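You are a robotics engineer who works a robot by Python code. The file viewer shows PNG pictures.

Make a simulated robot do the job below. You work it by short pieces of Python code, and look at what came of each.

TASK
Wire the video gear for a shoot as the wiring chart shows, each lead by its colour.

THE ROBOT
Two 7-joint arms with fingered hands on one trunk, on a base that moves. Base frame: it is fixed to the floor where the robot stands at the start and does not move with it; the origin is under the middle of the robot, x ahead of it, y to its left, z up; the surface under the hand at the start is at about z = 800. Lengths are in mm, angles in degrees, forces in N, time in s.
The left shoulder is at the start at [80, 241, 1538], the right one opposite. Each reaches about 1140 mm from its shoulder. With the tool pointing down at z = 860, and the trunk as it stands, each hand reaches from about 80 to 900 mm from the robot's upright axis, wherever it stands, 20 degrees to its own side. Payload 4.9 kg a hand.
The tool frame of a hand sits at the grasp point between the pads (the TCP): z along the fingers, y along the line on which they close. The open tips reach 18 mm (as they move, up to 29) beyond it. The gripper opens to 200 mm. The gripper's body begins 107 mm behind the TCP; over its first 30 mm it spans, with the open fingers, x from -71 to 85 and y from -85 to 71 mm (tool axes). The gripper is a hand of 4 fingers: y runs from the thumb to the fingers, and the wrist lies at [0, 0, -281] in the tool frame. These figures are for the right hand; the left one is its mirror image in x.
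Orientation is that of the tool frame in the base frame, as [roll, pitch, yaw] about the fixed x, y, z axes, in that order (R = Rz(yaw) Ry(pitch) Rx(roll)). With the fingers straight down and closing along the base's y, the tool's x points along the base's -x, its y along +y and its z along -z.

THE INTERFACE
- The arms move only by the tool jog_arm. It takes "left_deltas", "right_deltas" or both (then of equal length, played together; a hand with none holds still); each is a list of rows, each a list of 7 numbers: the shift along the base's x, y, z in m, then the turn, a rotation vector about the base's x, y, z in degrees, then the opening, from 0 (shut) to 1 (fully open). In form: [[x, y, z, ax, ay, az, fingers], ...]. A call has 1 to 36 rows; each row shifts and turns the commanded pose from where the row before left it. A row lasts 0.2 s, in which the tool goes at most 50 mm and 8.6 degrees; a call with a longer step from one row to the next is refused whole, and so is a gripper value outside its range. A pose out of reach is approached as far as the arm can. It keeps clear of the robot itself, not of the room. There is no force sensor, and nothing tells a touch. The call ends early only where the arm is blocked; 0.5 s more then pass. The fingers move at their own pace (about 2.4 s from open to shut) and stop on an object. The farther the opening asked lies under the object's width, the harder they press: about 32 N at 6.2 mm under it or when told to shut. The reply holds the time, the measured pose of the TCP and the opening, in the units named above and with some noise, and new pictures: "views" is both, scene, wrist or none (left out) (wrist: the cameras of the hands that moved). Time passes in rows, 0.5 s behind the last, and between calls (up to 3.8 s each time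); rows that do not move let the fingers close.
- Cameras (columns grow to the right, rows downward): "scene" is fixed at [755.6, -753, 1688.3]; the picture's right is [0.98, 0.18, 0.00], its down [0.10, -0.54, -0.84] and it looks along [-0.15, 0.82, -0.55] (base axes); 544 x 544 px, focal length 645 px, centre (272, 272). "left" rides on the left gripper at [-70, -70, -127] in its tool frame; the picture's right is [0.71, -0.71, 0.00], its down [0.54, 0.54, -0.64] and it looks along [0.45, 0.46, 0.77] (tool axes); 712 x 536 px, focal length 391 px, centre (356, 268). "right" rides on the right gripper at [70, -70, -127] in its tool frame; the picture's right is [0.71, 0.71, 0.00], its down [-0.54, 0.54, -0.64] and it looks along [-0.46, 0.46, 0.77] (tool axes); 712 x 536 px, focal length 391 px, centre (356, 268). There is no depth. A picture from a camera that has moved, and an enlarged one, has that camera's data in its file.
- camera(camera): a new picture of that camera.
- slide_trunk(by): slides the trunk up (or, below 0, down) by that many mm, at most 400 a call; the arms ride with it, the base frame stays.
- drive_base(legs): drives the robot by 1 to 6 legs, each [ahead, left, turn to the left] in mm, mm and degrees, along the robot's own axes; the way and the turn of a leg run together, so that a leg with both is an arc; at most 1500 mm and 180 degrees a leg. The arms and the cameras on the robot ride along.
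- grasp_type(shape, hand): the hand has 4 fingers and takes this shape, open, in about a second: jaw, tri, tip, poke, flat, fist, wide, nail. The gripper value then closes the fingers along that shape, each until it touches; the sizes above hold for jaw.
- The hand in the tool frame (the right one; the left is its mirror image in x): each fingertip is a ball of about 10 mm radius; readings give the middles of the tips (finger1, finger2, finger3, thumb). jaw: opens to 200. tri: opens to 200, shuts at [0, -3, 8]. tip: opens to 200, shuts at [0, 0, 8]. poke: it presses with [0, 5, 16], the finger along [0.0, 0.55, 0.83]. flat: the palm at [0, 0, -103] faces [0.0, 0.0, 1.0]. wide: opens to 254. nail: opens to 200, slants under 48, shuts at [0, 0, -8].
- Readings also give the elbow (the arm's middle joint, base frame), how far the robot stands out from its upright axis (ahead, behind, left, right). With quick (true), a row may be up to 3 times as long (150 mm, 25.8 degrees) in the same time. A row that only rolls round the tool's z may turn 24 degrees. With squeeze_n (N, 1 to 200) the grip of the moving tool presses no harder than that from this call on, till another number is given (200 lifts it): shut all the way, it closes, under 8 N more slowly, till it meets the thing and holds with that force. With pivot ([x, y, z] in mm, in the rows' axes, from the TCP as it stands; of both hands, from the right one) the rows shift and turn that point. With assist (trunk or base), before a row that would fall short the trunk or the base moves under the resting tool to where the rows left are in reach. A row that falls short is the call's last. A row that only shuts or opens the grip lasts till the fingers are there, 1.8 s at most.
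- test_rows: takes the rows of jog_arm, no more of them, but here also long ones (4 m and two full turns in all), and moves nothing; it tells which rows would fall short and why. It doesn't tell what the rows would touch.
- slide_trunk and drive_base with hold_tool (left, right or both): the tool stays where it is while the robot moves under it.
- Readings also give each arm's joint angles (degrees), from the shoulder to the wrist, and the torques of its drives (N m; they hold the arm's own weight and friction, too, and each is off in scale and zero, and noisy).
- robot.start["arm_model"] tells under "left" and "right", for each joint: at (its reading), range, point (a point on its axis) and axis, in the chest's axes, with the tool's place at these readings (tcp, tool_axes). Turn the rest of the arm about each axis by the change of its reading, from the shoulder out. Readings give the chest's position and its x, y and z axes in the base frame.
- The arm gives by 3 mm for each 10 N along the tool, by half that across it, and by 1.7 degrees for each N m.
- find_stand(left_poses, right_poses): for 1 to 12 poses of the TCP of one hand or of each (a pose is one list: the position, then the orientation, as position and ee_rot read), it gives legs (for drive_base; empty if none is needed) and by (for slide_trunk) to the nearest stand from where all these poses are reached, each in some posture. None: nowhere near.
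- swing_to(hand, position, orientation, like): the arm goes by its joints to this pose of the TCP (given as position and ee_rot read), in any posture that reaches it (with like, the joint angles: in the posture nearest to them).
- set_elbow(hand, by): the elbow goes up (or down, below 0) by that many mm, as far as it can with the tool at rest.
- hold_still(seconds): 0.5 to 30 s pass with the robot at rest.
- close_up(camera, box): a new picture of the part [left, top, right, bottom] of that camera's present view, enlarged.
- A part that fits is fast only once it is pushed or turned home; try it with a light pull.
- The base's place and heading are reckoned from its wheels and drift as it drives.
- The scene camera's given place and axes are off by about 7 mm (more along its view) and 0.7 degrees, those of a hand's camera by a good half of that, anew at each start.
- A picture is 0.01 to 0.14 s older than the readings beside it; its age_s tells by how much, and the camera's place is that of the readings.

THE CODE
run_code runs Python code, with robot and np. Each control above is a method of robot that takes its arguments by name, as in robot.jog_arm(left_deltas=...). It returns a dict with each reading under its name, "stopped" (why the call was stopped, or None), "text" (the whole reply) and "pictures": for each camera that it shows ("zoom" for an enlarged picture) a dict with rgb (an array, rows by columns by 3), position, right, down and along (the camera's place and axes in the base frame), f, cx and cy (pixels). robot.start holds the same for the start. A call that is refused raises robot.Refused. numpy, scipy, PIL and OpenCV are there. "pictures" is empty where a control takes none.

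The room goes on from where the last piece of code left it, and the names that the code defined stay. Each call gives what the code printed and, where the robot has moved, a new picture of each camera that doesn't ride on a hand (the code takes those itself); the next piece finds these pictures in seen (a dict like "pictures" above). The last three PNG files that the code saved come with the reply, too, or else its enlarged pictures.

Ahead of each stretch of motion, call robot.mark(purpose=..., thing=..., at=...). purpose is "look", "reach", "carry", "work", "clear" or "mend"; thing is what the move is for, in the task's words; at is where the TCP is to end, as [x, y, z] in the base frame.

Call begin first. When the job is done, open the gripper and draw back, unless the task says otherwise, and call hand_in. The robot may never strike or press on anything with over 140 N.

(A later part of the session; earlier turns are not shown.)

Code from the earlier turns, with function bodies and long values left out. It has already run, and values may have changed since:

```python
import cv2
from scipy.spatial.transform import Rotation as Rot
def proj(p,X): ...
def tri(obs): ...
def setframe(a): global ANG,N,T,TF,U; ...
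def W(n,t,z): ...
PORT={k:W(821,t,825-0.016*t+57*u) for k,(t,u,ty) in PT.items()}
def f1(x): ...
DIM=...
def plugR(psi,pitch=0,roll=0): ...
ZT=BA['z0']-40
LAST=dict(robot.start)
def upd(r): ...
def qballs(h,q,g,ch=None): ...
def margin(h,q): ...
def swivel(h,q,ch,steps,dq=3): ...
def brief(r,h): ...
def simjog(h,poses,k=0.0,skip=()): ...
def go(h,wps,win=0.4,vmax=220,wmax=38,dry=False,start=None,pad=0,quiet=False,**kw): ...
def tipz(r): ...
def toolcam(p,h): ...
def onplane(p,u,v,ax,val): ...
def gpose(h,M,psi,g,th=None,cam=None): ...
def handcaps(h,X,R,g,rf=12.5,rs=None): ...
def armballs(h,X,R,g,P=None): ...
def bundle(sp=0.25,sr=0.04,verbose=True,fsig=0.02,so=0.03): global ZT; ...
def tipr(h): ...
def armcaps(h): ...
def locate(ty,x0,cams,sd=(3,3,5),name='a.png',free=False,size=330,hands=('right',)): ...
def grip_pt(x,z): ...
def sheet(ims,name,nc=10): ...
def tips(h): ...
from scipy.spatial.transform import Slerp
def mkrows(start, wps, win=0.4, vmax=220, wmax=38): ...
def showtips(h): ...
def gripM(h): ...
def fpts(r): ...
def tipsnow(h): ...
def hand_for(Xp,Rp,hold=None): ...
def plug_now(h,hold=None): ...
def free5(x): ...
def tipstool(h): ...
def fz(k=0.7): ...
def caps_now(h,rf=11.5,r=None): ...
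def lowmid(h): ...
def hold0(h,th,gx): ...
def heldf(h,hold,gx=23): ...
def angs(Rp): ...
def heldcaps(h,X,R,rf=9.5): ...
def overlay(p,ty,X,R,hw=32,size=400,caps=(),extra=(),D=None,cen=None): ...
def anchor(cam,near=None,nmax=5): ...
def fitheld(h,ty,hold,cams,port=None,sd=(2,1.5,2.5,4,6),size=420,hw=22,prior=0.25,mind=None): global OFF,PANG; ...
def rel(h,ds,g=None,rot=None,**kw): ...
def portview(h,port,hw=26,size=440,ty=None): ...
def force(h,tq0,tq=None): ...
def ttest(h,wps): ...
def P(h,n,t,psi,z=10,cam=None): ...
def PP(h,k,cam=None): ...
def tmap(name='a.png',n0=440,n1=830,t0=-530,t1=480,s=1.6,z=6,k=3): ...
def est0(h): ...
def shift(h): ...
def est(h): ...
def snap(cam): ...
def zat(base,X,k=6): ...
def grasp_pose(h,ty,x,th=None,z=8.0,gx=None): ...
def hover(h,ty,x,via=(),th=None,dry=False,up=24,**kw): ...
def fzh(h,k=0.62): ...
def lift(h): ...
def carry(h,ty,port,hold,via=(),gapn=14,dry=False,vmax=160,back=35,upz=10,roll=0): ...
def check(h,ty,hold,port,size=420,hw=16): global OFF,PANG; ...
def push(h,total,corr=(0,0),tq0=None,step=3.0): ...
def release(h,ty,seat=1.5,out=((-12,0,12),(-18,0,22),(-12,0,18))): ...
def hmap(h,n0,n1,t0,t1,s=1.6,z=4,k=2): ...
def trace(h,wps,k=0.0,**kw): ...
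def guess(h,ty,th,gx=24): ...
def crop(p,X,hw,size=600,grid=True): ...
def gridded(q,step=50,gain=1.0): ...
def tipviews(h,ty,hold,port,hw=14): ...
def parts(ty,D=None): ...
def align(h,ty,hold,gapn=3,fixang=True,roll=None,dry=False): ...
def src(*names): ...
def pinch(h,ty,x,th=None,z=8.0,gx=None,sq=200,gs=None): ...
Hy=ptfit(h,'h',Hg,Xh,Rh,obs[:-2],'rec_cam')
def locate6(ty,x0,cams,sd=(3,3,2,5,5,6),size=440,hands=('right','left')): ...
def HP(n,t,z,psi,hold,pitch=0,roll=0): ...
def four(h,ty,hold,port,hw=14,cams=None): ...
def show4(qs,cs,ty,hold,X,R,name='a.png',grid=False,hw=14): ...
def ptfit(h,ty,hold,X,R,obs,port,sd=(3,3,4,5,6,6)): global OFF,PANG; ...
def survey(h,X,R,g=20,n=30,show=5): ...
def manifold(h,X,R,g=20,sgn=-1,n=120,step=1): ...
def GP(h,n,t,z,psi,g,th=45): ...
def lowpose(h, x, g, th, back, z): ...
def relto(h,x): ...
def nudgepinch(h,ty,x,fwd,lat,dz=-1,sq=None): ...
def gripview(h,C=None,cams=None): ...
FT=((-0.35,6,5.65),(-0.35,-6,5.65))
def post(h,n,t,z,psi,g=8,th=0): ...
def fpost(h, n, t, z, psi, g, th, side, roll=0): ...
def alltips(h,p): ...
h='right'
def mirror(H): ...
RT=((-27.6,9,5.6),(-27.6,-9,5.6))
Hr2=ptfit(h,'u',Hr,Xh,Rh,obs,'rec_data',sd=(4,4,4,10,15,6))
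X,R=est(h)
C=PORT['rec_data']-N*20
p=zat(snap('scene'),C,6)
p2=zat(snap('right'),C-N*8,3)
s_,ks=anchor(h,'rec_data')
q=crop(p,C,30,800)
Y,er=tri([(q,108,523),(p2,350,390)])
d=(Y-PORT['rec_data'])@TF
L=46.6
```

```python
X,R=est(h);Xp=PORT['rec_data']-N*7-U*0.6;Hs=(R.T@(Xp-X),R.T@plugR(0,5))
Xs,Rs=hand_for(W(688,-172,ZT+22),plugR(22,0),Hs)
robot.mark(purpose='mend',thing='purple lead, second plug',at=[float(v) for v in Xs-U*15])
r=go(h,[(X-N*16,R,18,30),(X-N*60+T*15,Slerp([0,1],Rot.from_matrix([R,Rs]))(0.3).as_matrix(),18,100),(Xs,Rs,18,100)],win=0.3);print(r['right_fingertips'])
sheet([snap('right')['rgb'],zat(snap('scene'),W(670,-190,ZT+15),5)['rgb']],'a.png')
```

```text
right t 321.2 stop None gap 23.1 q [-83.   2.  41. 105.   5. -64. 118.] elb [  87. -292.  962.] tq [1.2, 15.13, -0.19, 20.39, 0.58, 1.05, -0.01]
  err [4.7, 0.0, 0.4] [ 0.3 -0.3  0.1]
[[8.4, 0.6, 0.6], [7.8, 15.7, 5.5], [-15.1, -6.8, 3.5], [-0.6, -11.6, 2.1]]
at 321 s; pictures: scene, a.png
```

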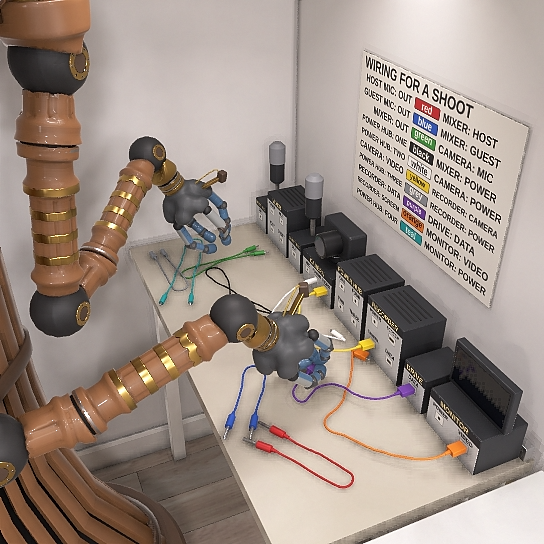

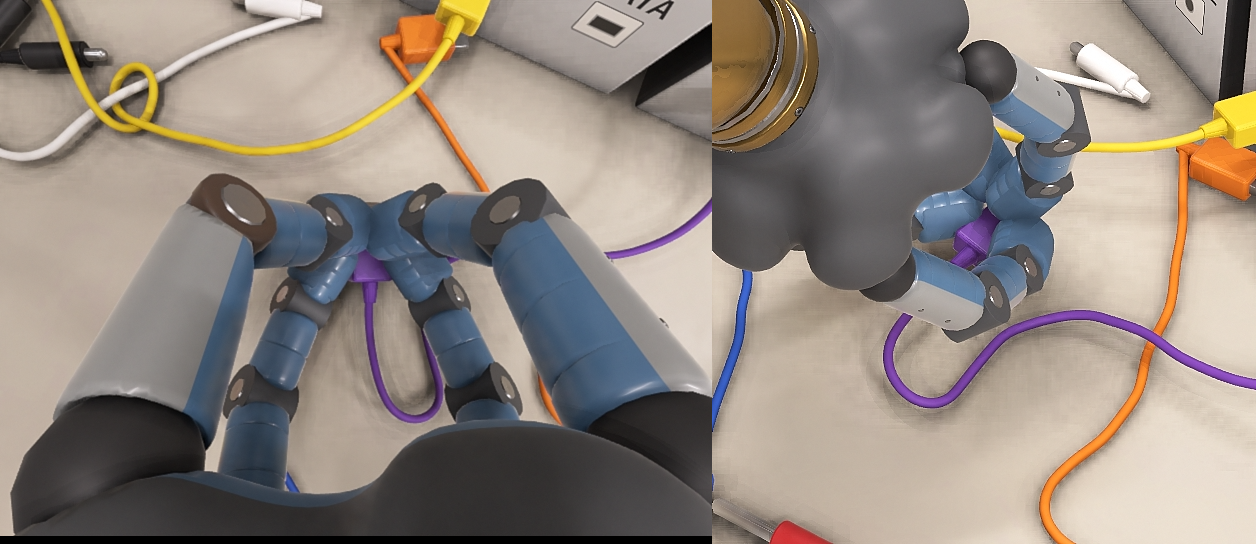

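```python
X,R=est(h)
go(h,[(Xs-U*13.5,Rs,18,40)],win=0.2,quiet=True);showtips(h)
A_=lowpose(h,(688,-172,22),42,44,30,18)
go(h,[(Xs-U*6,Rs,42,25),A_+(40,)],win=0.2)
xq,ims=locate('u',(688,-172,22),['right'],sd=(6,6,12),name=None,hands=('right',),size=450);print(relto(h,xq))
sheet(ims+[fzh(h,0.9)],'a.png')
```

```text
tips [[8.4, 0.6, 0.6], [7.8, 15.7, 5.5], [-15.1, -6.8, 3.5], [-0.6, -11.6, 2.1]] 
  in table frame [[679.9, -179.2, 28.8], [679.8, -191.4, 18.6], [666.1, -162.4, 16.9], [676.7, -164.3, 27.8]]
right t 323.4 stop None gap 41.4 q [-82.   2.  41. 106.  11. -65. 118.] elb [  82. -301.  962.] tq [0.92, 14.61, 0.22, 19.46, 0.63, 1.01, 0.02]
  err [-1.2, -0.2, -2.2] [ 0.1  0.4 -0.1]
plug [681.1, -168.9, 30.9] 0.78
[[-29.9, -22.7, 15.5], [-22.6, 20.1, 16.5]]
at 324 s; pictures: scene, a.png
```

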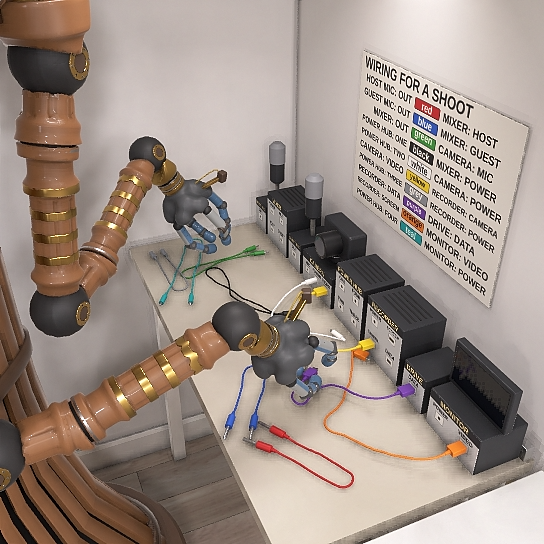

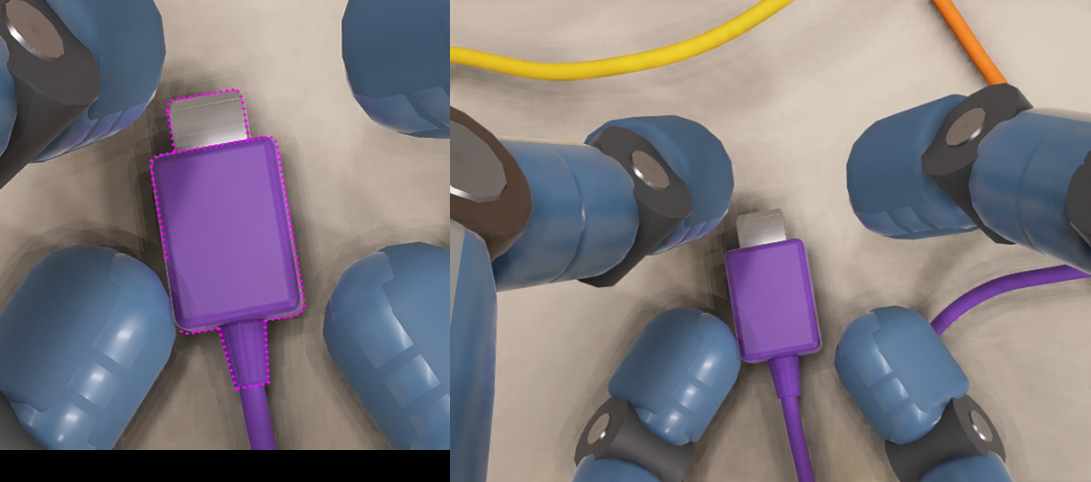

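```python
B_=lowpose(h,xq,42,44,25.5,9)
go(h,[B_+(30,)],win=0.2)
xq,ims=locate('u',xq,['right'],name=None,hands=('right',),size=450);rt=np.mean(relto(h,xq),0);print(rt)
nudgepinch(h,'u',xq,float(np.clip(-rt[0]-24.8,-2,3)),-rt[1],float(np.clip(8.7-rt[2],-3,0)),sq=18)
sheet(ims+[zat(snap(h),est(h)[0]+est(h)[1]@lowmid(h),3)['rgb'],zat(snap('scene'),W(670,-175,ZT+10),6)['rgb']],'a.png')
```

```text
right t 324.6 stop None gap 41.3 q [-79.   3.  42. 104.  19. -67. 105.] elb [  90. -292.  963.] tq [0.28, 15.21, -0.23, 17.71, 0.8, 0.78, 0.02]
  err [-0.5, -0.7, 0.9] [-0.2  0.1 -0. ]
plug [679.0, -164.7, 38.2] 0.79
[-26.4  -1.6  10.6]
right t 326.2 stop None gap 26.4 tq [0.12, 15.98, -0.56, 20.04, 1.08, 1.06, 0.03] 
  tips [[10.1, 0.9, 0.5], [4.8, 16.8, 5.4], [-16.2, -8.6, 4.0], [0.3, -11.1, 1.0]]
[[-17.5, -16.8, 16.4], [-12.1, 15.6, 19.6]]
at 326 s; pictures: scene, a.png
```

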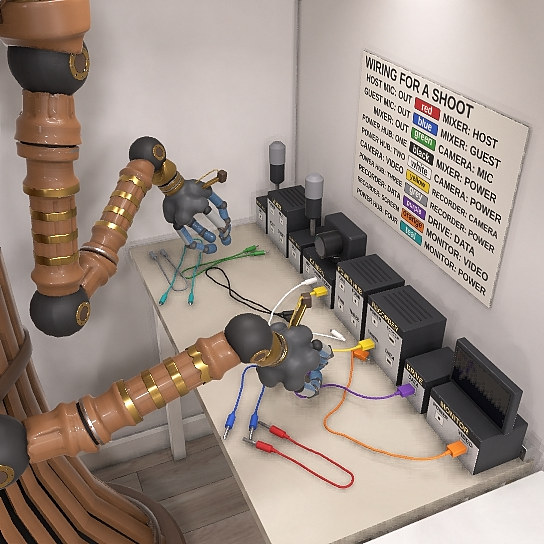

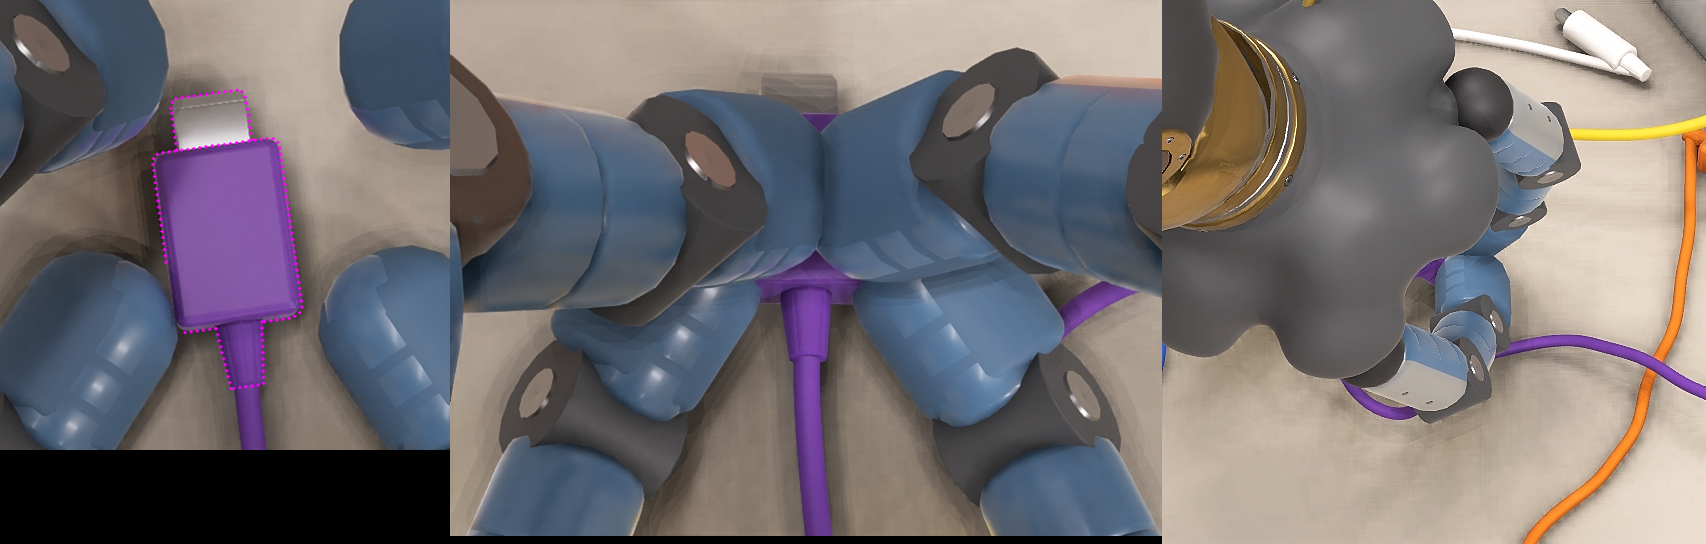

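```python
Hr=mirror(Hy);Hr=(Hr[0],Hr[1]@Rot.from_euler('ZYX',[1,1,-5],degrees=True).as_matrix())
X,R=est(h);print(f1((X+R@Hr[0])@TF-[0,0,ZT]),angs(R@Hr[1]))
Xt,Rt=hand_for(PORT['rec_data']-N*26,plugR(0),Hr)
robot.mark(purpose='carry',thing='purple lead, second plug',at=[float(v) for v in Xt])
r=go(h,[(X+U*25,R,18,50),(Xt-N*40+U*10+T*8,Rt,18),(Xt,Rt,18,70)],vmax=130);print(r['right_fingertips'])
qs,cs,Xh,Rh=four(h,'u',Hr,'rec_data');show4(qs,cs,'u',Hr,Xh,Rh,grid=True)
```

```text
[689.3, -162.9, 8.5] [30.4, -10.5, -0.0]
right t 329.1 stop None gap 26.4 q [-82.   9.  45.  96.  -8. -48. 136.] elb [ 121. -260.  970.] tq [0.85, 18.9, -1.69, 20.77, -0.08, 1.25, 0.02]
  err [0.5, -0.0, 0.2] [-0.1 -0.2  0.3]
[[10.1, 0.9, 0.5], [4.8, 16.8, 5.4], [-16.2, -8.6, 4.0], [0.3, -11.1, 1.0]]
at 329 s; pictures: scene, a.png
```

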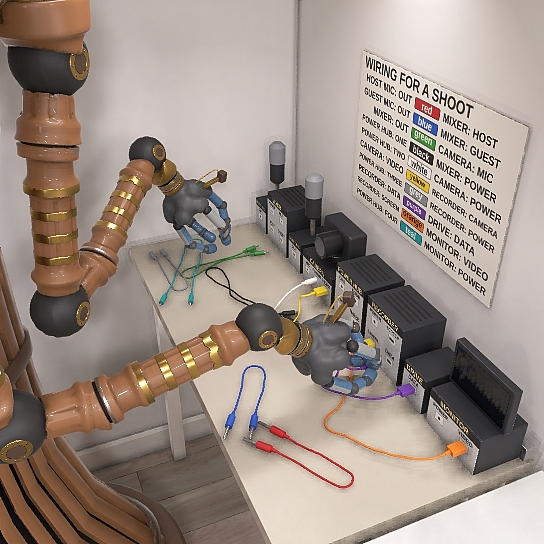

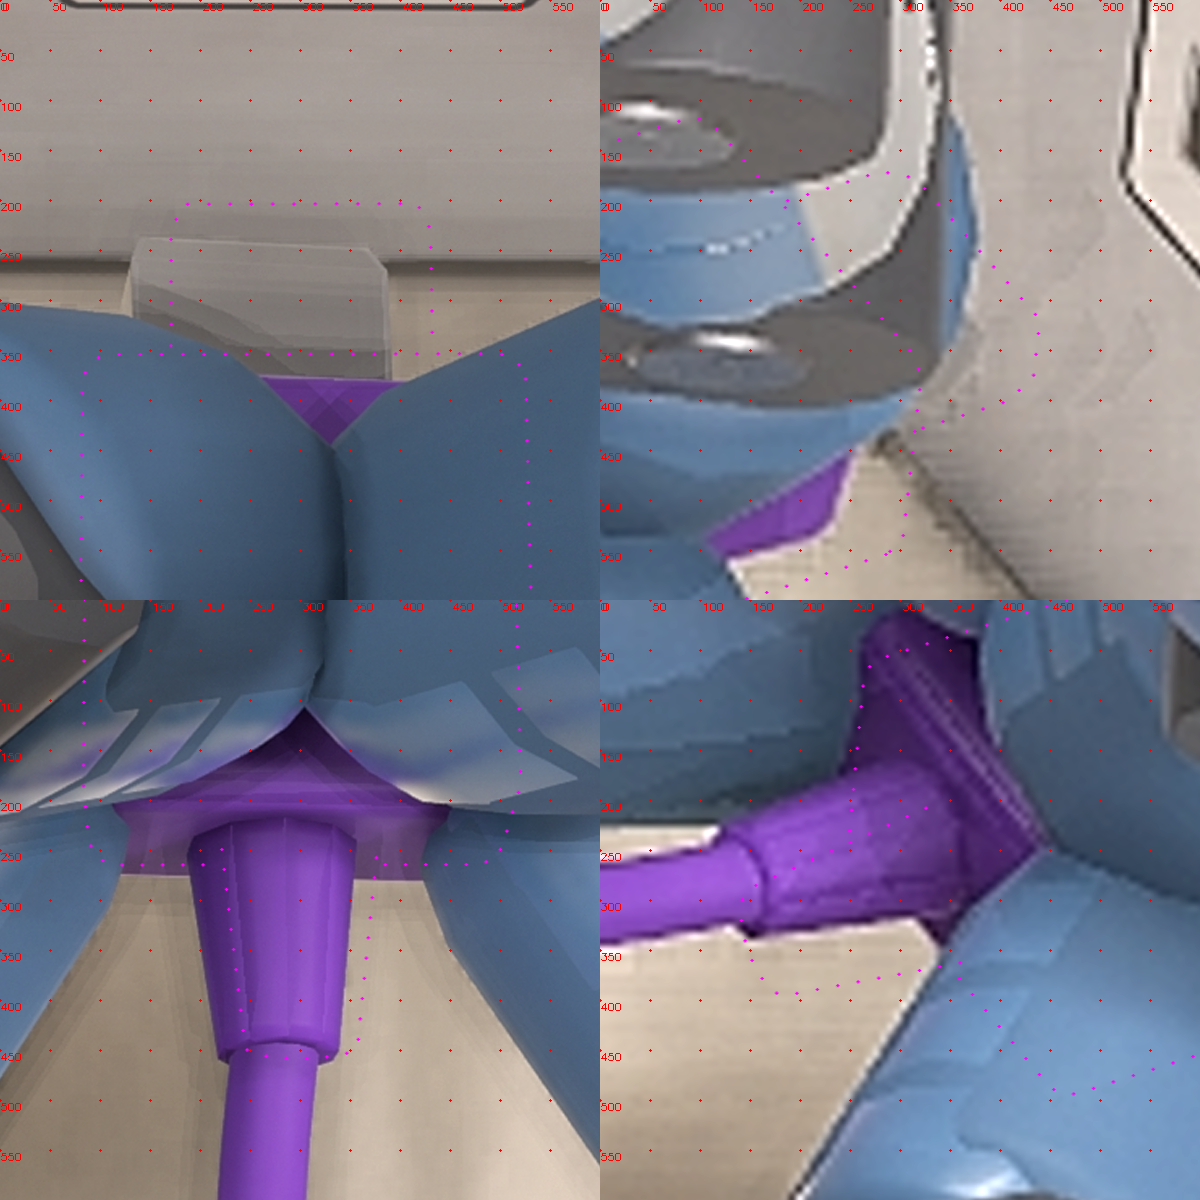

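```python
obs=[(qs[0],(7.4,5.9,2.15),(131,258),3),(qs[0],(7.4,-5.9,2.15),(387,271),3),(qs[0],(9,5.45,1.7),(140,238),3),(qs[0],(9,-5.45,1.7),(369,249),3),(qs[0],FT,(265,376),4),(qs[0],FT,(395,381),4),
(qs[1],(-0.4,-9.6,-5.6),(232,527),6),(qs[1],((-0.35,-9.65,5),(-0.35,-9.65,-5)),(250,455),6),
(qs[2],(-37.6,0,0),(277,458),4),(qs[2],((-28,6,-4.8),(-28,-6,-4.8)),(125,274),4),(qs[2],((-28,6,-4.8),(-28,-6,-4.8)),(420,281),4),(qs[3],(-37.6,0,0),(132,287),5),(qs[3],RT,(285,45),5),(qs[3],RT,(430,240),5)]
Hr2=ptfit(h,'u',Hr,Xh,Rh,obs,'rec_data',sd=(4,4,4,10,15,10));show4(qs,cs,'u',Hr2,Xh,Rh)
print([f1((t-(Xh+Rh@Hr2[0]))@(Rh@Hr2[1])) for t in Xh+np.array(LAST[h+'_fingertips'])@Rh.T])
align(h,'u',Hr2,4,dry=True)
```

```text
x [-1.6, 1.5, 2.3, 1.3, -5.1, 7.1] res [0.1, 0.6, -1.1, -0.3, -0.2, -1.0, 0.7, -1.4, 0.2, 0.2, -0.5, 1.6, 1.1, 0.1, -1.2, -3.4, -2.9, 1.9, -2.9, -1.2, -1.4] sd [0.2, 0.1, 0.4, 0.3, 0.4, 1.3] 
tip-port [-17.7, 2.4, -0.2] [1.6, -5.0, 6.9]
[[-21.3, -7.4, 17.3], [-24.8, -16.6, 2.9], [-23.9, 16.3, 2.2], [-19.9, 8.0, 16.5]]
4 rows (array([-83.,  10.,  45.,  92., -19., -39., 141.]), 0, (16, 'finger', 'rec/hub'), array([ 121., -250.,  972.])) ['every row is in reach']
at 329 s; pictures: scene, a.png
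```

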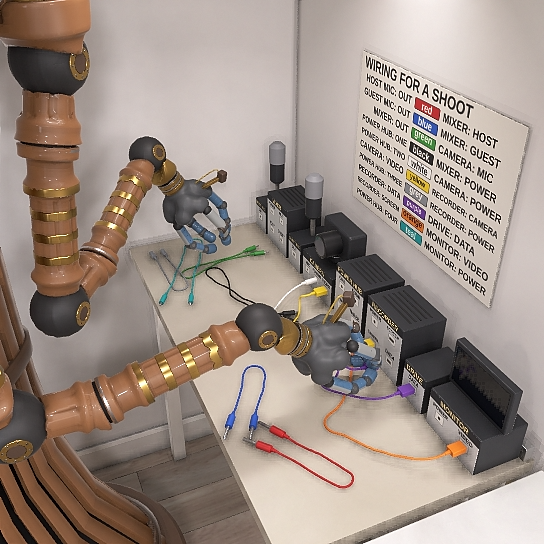

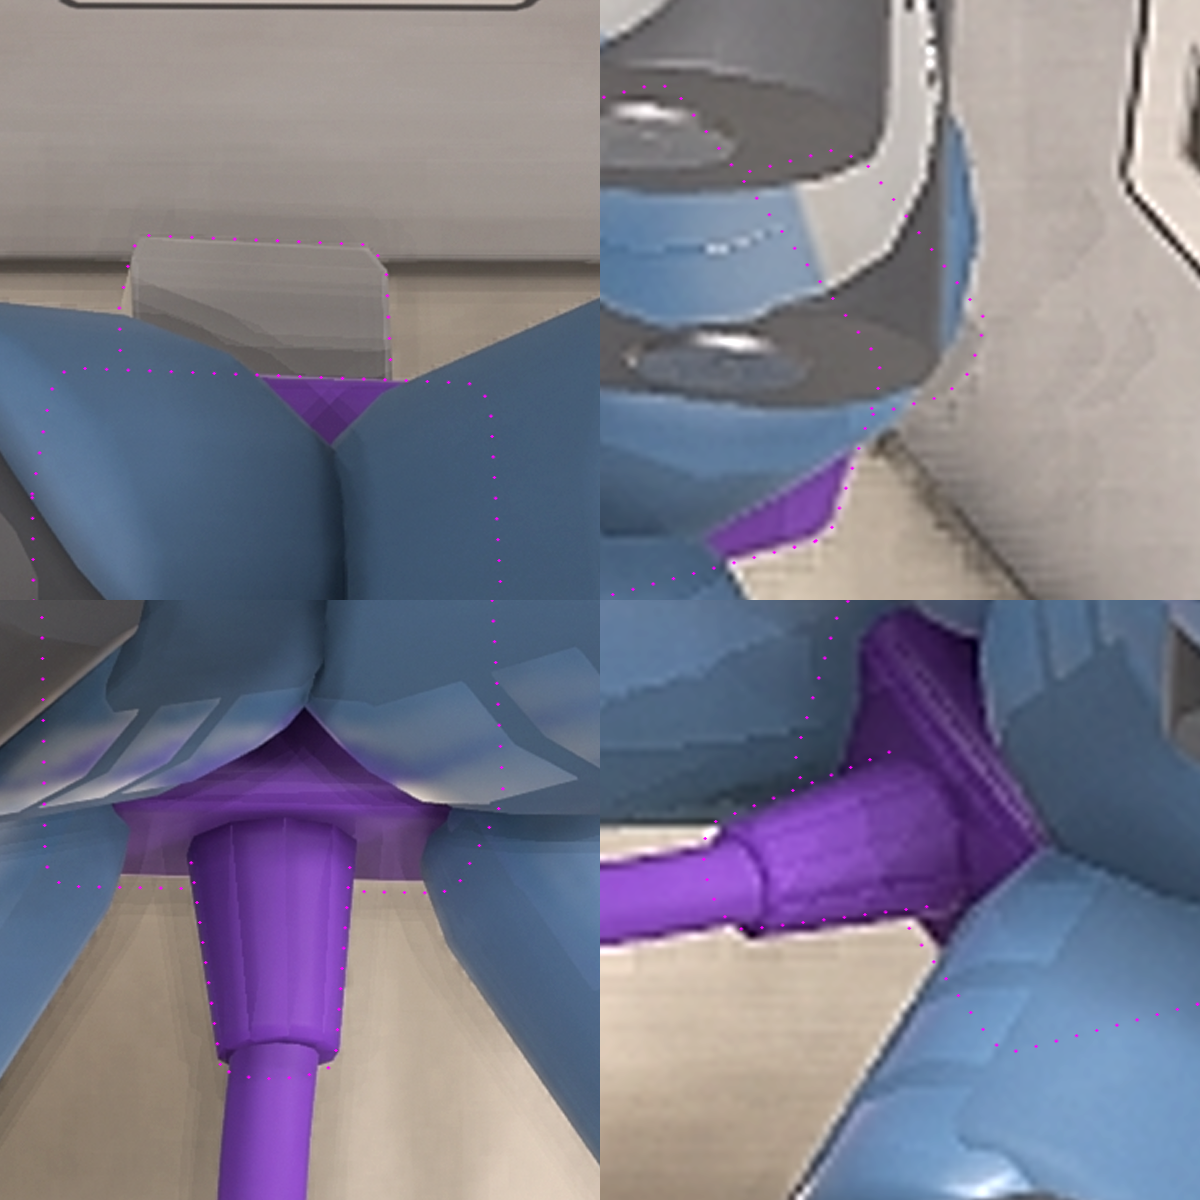

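```python
align(h,'u',Hr2,4)
ims=check(h,'u',Hr2,'rec_data',size=520,hw=13);sheet(ims,'a.png');TQ0=LAST[h+'_joint torques']
X,R=est(h);print('face',f1((X+R@Hr2[0])@TF));showtips(h);brief(LAST,h)
```

```text
check [1.9, -0.4, -0.1] 3 tip-port [-4.5, 0.5, 0.2] [0.0, -0.2, 0.1]
face [799.2, -237.2, 840.0]
  tips [[10.1, 0.9, 0.5], [4.8, 16.8, 5.4], [-16.2, -8.6, 4.0], [0.3, -11.1, 1.0]] 
  in table frame [[778.0, -244.6, 57.7], [774.5, -253.9, 43.3], [775.3, -220.9, 42.7], [779.4, -229.2, 56.9]]
right t 330.2 stop None gap 26.4 q [-84.   9.  44.  93. -19. -40. 142.] elb [ 118. -255.  971.] tq [0.52, 17.99, -1.18, 21.14, -0.28, 1.31, 0.06]
at 330 s; pictures: scene, a.png
```

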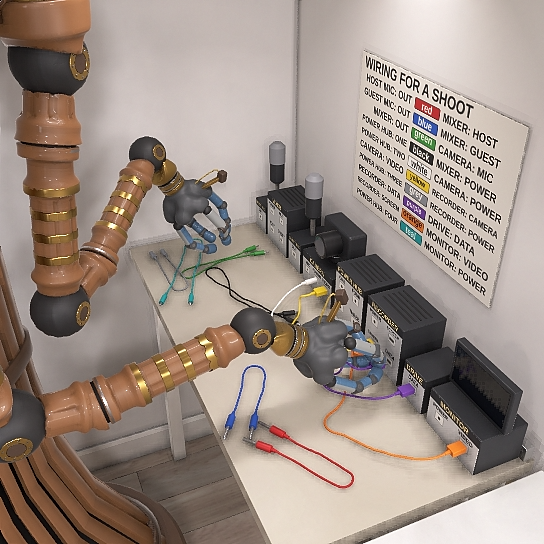

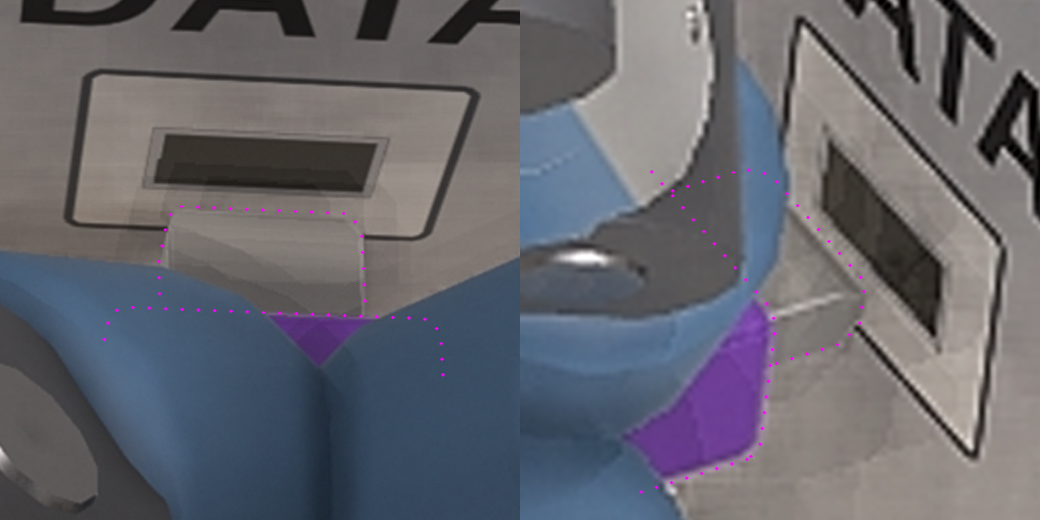

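```python
robot.mark(purpose='work',thing='purple lead into recorder data socket',at=[float(v) for v in X+N*19])
F=push(h,19.5,(-0.5,0.1))
sheet(portview(h,'rec_data',hw=22,size=520),'a.png');X,R=est(h);print('face',f1((X+R@Hr2[0])@TF))
```

```text
right t 332.1 stop None gap 26.3 tq [3.65, 22.79, -0.49, 17.04, -0.34, 1.83, 0.01] 
  tips [[8.5, 1.4, 0.5], [5.5, 14.7, 3.1], [-13.0, -10.8, 2.5], [0.3, -11.1, 1.0]]
  force [21.6, -0.8, -10.7]
face [813.1, -238.7, 843.0]
at 332 s; pictures: scene, a.png
```

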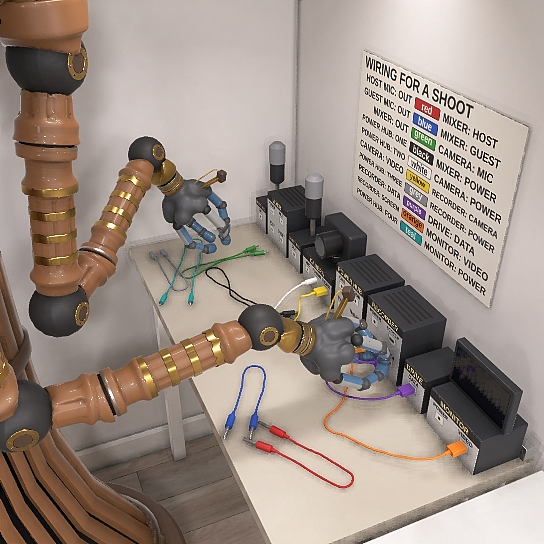

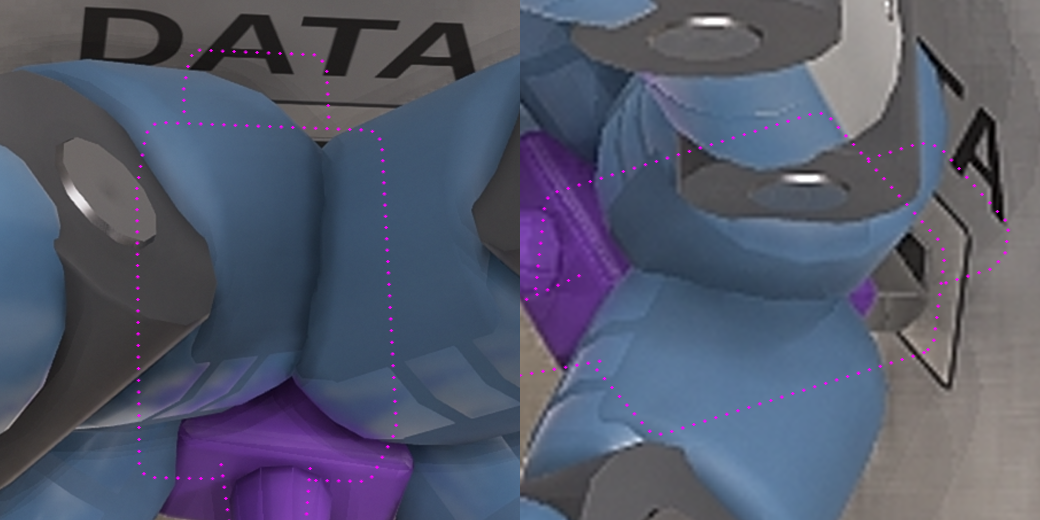

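```python
C=PORT['rec_data']-N*20
p=zat(snap('scene'),C,6);p2=zat(snap('right'),C-N*8,3);q=crop(p,C,30,800);q2=crop(p,PORT['rec_data'],11,600)
cor=np.array([PORT['rec_data']+T*a+U*b for a in (-6.3,6.3) for b in (-2.55,2.55)])
im2=gridded(q2,gain=1.2)
for uv in proj(q2,cor): cv2.circle(im2,(int(uv[0]),int(uv[1])),3,(0,255,0),-1)
sheet([gridded(q,gain=1.2),im2],'a.png');sheet([p2['rgb']],'b.png');showtips(h)
```

```text
tips [[8.5, 1.4, 0.5], [5.5, 14.7, 3.1], [-13.0, -10.8, 2.5], [0.3, -11.1, 1.0]] 
  in table frame [[791.1, -245.5, 59.3], [787.4, -254.0, 49.0], [789.8, -222.6, 49.8], [793.3, -230.7, 59.9]]
at 332 s; pictures: a.png, b.png
```

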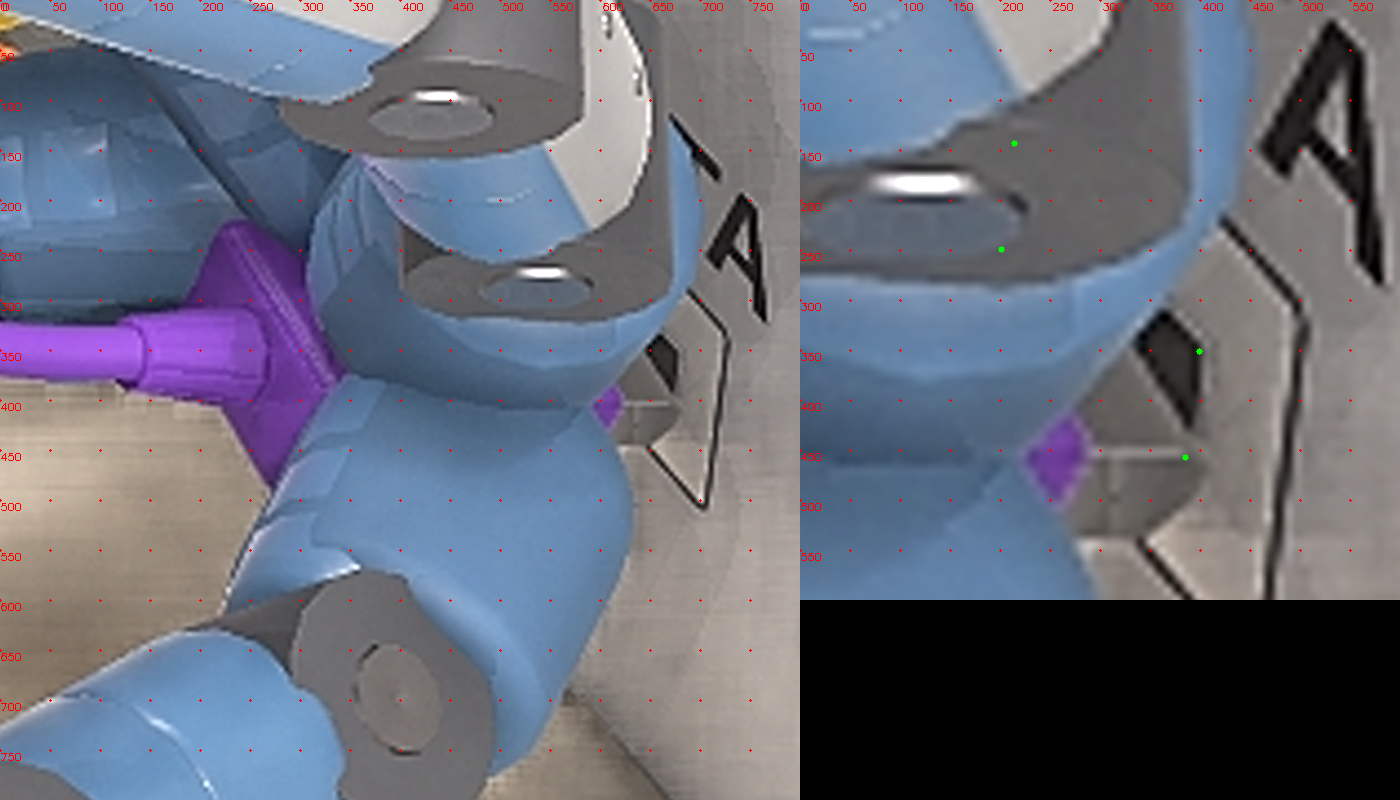

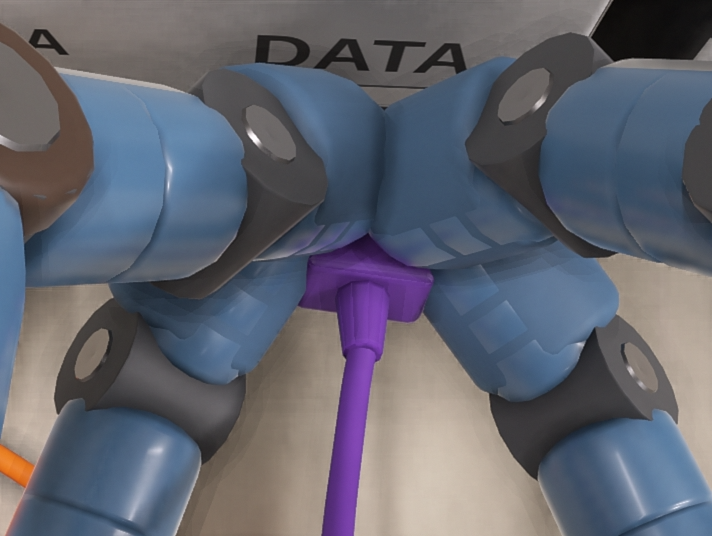

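```python
robot.mark(purpose='mend',thing='purple lead, second plug',at=[float(v) for v in est(h)[0]+W(-10,0,-9)])
rel(h,[[-2.5,0,-2.5],[-1.5,0,-3],[-1,0,-3],[-0.6,0,-2.5]]);print(force(h,TQ0))
i0=zat(snap('scene'),C,6)['rgb']
rel(h,[[-5,0,0],[-6,0,3],[-2,0,4]])
qs,cs,Xh,Rh=four(h,'u',Hr2,'rec_data');show4(qs,cs,'u',Hr2,Xh,Rh,grid=True);sheet([i0],'b.png')
```

```text
right t 333.3 stop None gap 26.3 tq [2.88, 17.99, 0.16, 14.6, -0.42, 0.97, 0.04] 
  tips [[9.2, 1.1, 0.0], [2.3, 16.5, 4.2], [-15.2, -10.8, 2.1], [1.3, -10.9, 3.0]]
[20.2, -1.0, -13.8]
right t 334.2 stop None gap 25.5 tq [1.15, 19.3, -1.41, 20.39, -0.41, 1.31, 0.0] 
  tips [[8.8, 2.6, -0.4], [4.7, 15.6, 4.6], [-13.5, -11.1, 3.0], [1.3, -10.9, 3.0]]
at 334 s; pictures: scene, a.png, b.png
```

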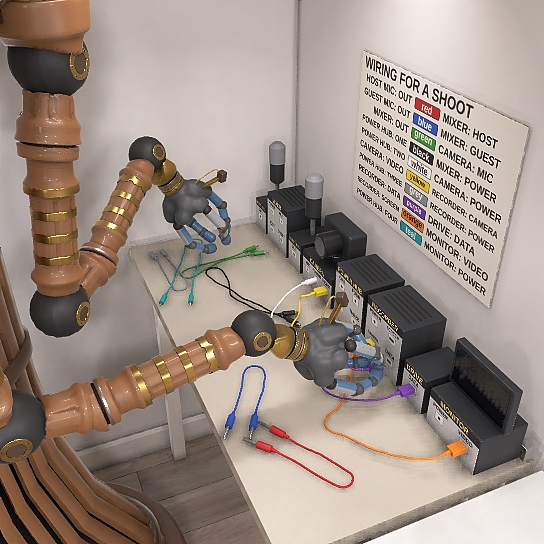

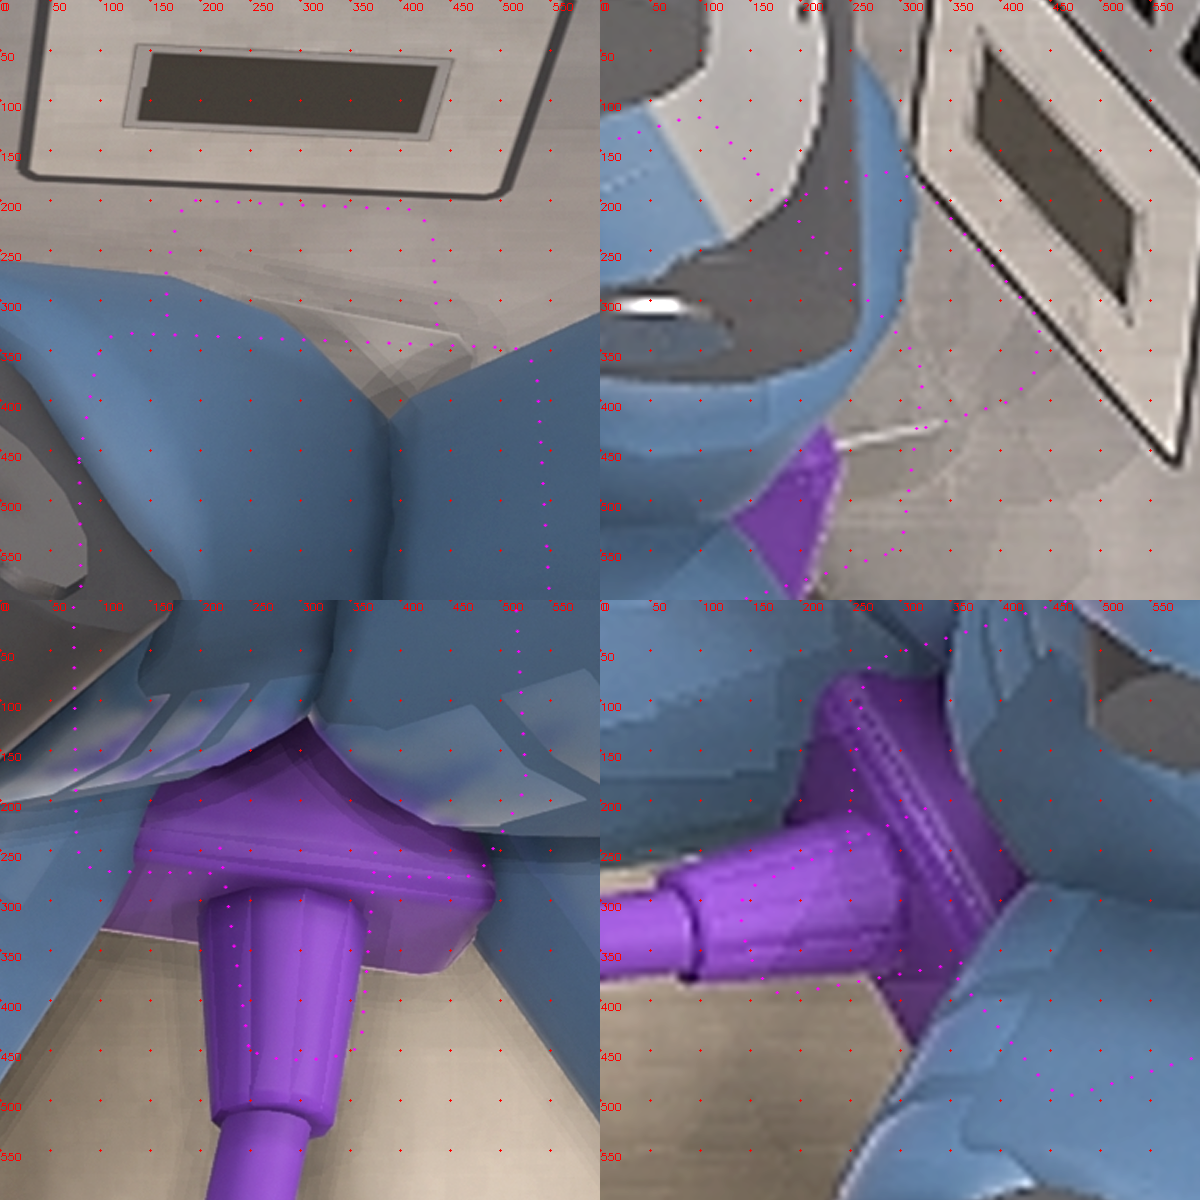

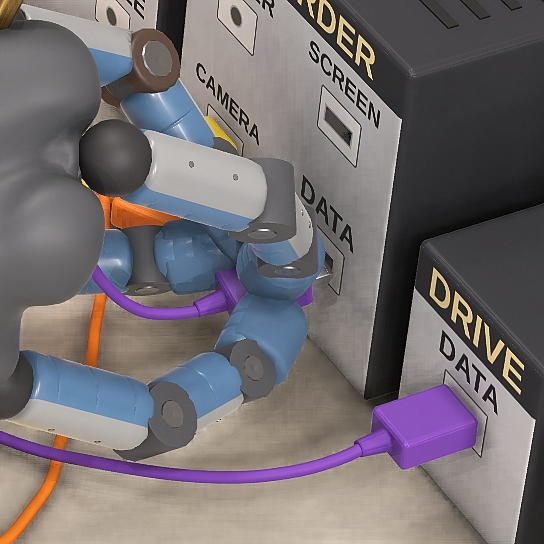

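```python
RB=((-28,6,-4.8),(-28,-6,-4.8));FEu=((9,5,1.7),(9,-5,1.7))
obs=[(qs[0],(9,-5.45,1.7),(459,335),4),(qs[0],(7.4,-5.9,2.15),(474,357),4),(qs[0],FEu,(260,301),4),
(qs[1],(7.4,-5.9,2.15),(343,423),5),(qs[1],((0,-5.9,2.15),(7.4,-5.9,2.15)),(243,446),4),(qs[1],((-0.35,-9.65,5),(-0.35,-9.65,-5)),(240,450),5),(qs[1],((-0.35,-9.65,5),(-0.35,-9.65,-5)),(208,585),5),
(qs[2],(-37.6,0,0),(272,527),4),(qs[2],RB,(105,328),4),(qs[2],RB,(415,372),4),(qs[2],(-27.6,-9.6,5.6),(492,292),7),(qs[3],(-37.6,0,0),(78,328),5),(qs[3],RT,(240,100),5),(qs[3],RT,(395,315),5)]
Hr3=ptfit(h,'u',Hr2,Xh,Rh,obs,'rec_data',sd=(5,5,5,10,15,15));show4(qs,cs,'u',Hr3,Xh,Rh)
print([f1((t-(Xh+Rh@Hr3[0]))@(Rh@Hr3[1])) for t in Xh+np.array(LAST[h+'_fingertips'])@Rh.T])
align(h,'u',Hr3,4,dry=True)
```

```text
x [-4.3, 0.6, 0.1, -5.0, -4.4, 2.8] res [0.3, -0.9, -0.8, -0.2, -0.3, 0.7, 0.4, 0.8, 1.4, 1.1, -0.4, -3.0, -3.7, -1.9, 2.7, -0.3, 0.5, -2.2, -1.1, -4.1] sd [0.1, 0.1, 0.3, 0.3, 0.5, 1.7] 
tip-port [-9.0, -3.1, -6.2] [-4.9, -4.5, 2.9]
[[-19.3, -7.2, 16.5], [-19.6, -15.7, 4.7], [-20.5, 16.6, 5.2], [-15.4, 8.1, 16.2]]
3 rows (array([-80.,   8.,  43.,  90., -13., -32., 133.]), 0, (13, 'finger', 'rec/hub'), array([ 113., -263.,  969.])) ['every row is in reach']
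at 334 s; pictures: scene, a.png
```

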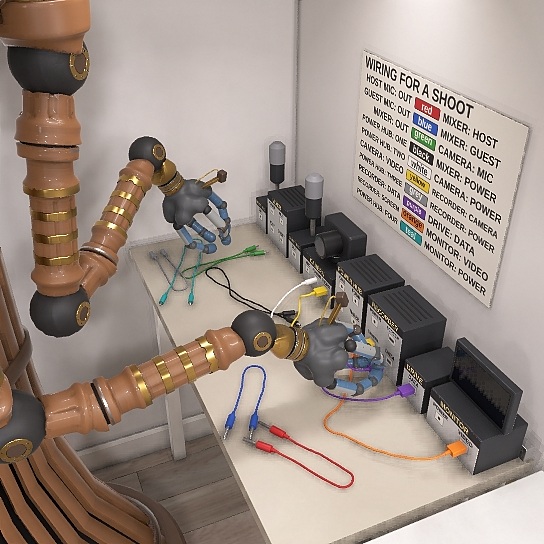

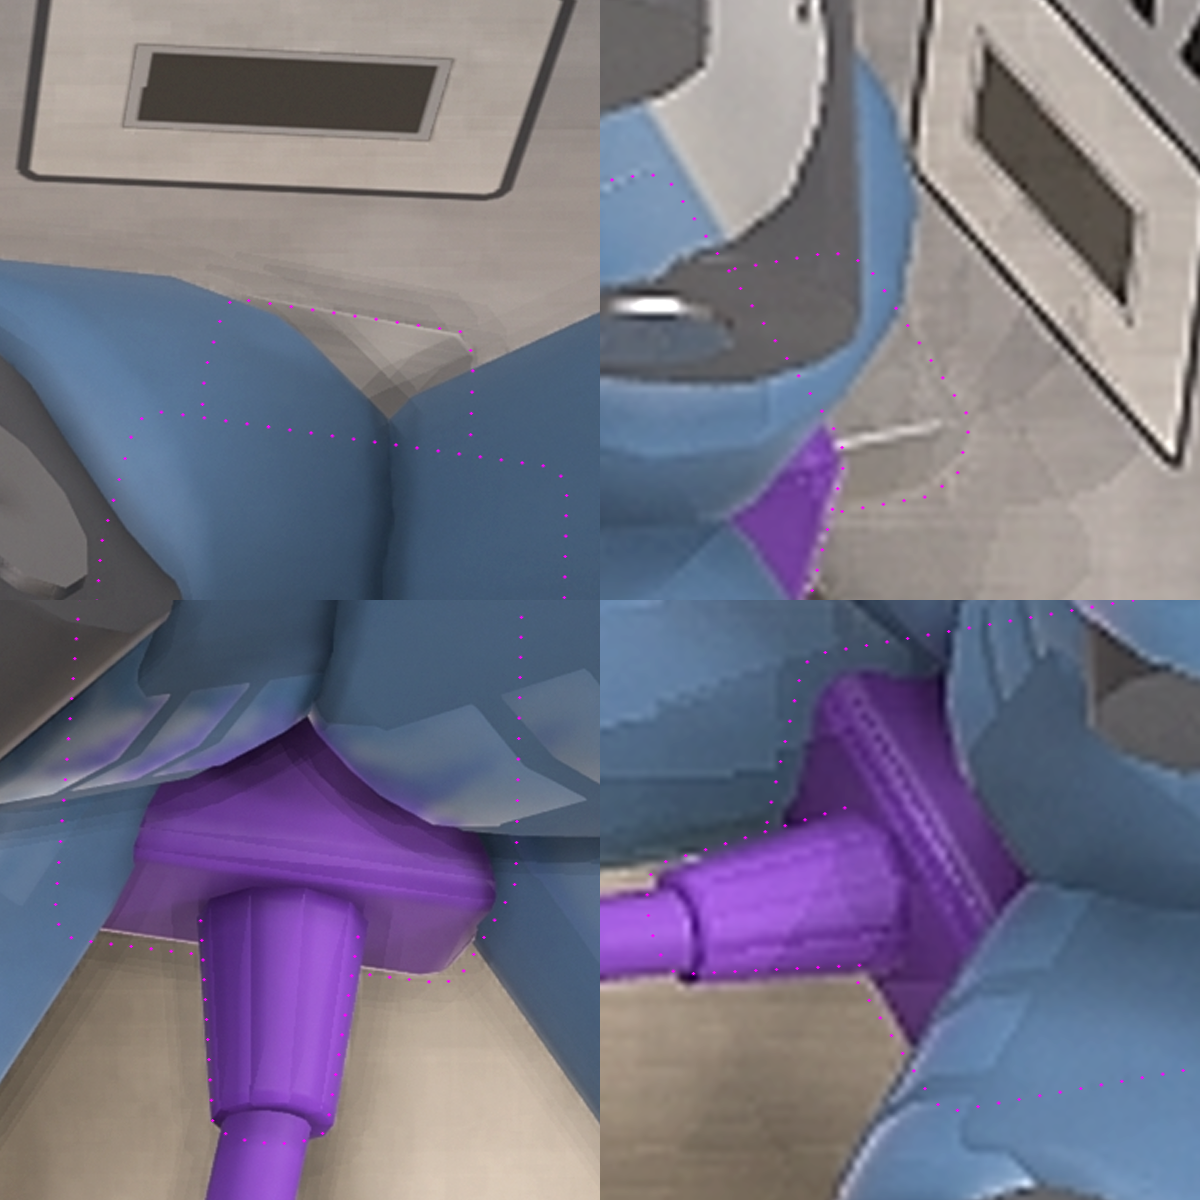

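```python
align(h,'u',Hr3,6)
ims=check(h,'u',Hr3,'rec_data',size=520,hw=13)
def creep(h,gap=1.0):
    d=-OFF[0]-gap;rel(h,[[d/2,-OFF[1],-OFF[2]],[d/2,0,0]])
creep(h,1.3)
ims=check(h,'u',Hr3,'rec_data',size=600,hw=11);sheet(ims,'a.png');TQ0=LAST[h+'_joint torques']
```

```text
check [1.3, -0.3, -0.2] 3 tip-port [-5.3, -1.9, -0.1] [-0.2, 0.3, -0.0]
right t 336.0 stop None gap 25.5 tq [1.14, 17.52, -1.06, 21.32, -0.05, 1.37, -0.01] 
  tips [[8.8, 2.6, -0.4], [4.7, 15.6, 4.6], [-13.5, -11.1, 3.0], [1.3, -10.9, 3.0]]
check [1.8, -0.4, 0.2] 2 tip-port [-1.5, 1.2, 1.2] [-0.3, 0.3, 0.0]
at 336 s; pictures: scene, a.png
```

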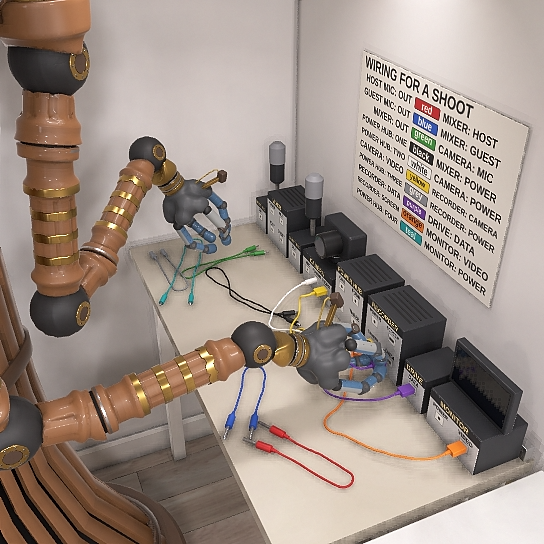

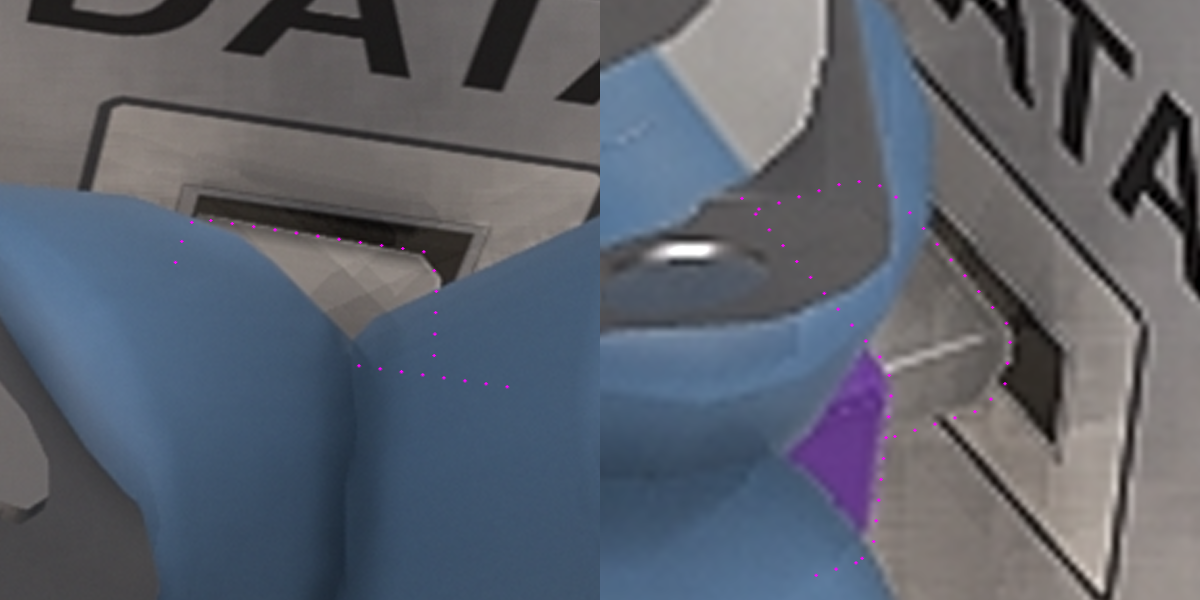

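```python
def offnow(h,ty,hold,port):
    global OFF
    s,ks=anchor(h,port);X,R=est(h);X=X+s;Xp=X+R@hold[0];Rp=R@hold[1]
    OFF=(Xp+Rp[:,0]*DIM[ty]['pl']-PORT[port])@TF;print('  off',np.round(OFF,2),angs(Rp),len(ks),'q',LAST[h+'_joint angles']);return OFF
offnow(h,'u',Hr3,'rec_data')
rel(h,[[0,-1.1,-1.1]]);offnow(h,'u',Hr3,'rec_data')
upd(robot.hold_still(seconds=0.5));offnow(h,'u',Hr3,'rec_data')
sheet(check(h,'u',Hr3,'rec_data',size=600,hw=11),'a.png')
```

```text
off [-1.5  1.2  1.2] [-0.3, 0.3, 0.0] 2 q [-81.4, 7.1, 42.8, 91.2, -15.2, -32.2, 135.2]
right t 336.6 stop None gap 25.5 tq [0.73, 17.6, -1.23, 20.7, -0.23, 1.49, 0.09] 
  tips [[8.8, 2.6, -0.4], [4.7, 15.6, 4.6], [-13.5, -11.1, 3.0], [1.3, -10.9, 3.0]]
  off [-1.7  0.3 -0.6] [-0.2, 0.3, 0.1] 2 q [-81.3, 7.0, 42.8, 91.0, -15.1, -32.0, 135.2]
  off [-1.8  0.2 -0.6] [-0.2, 0.2, 0.1] 2 q [-81.3, 7.0, 42.8, 91.0, -15.1, -32.0, 135.2]
check [1.4, -0.2, 1.2] 2 tip-port [-1.8, 0.3, -0.6] [-0.2, 0.2, 0.1]
at 337 s; pictures: scene, a.png
```

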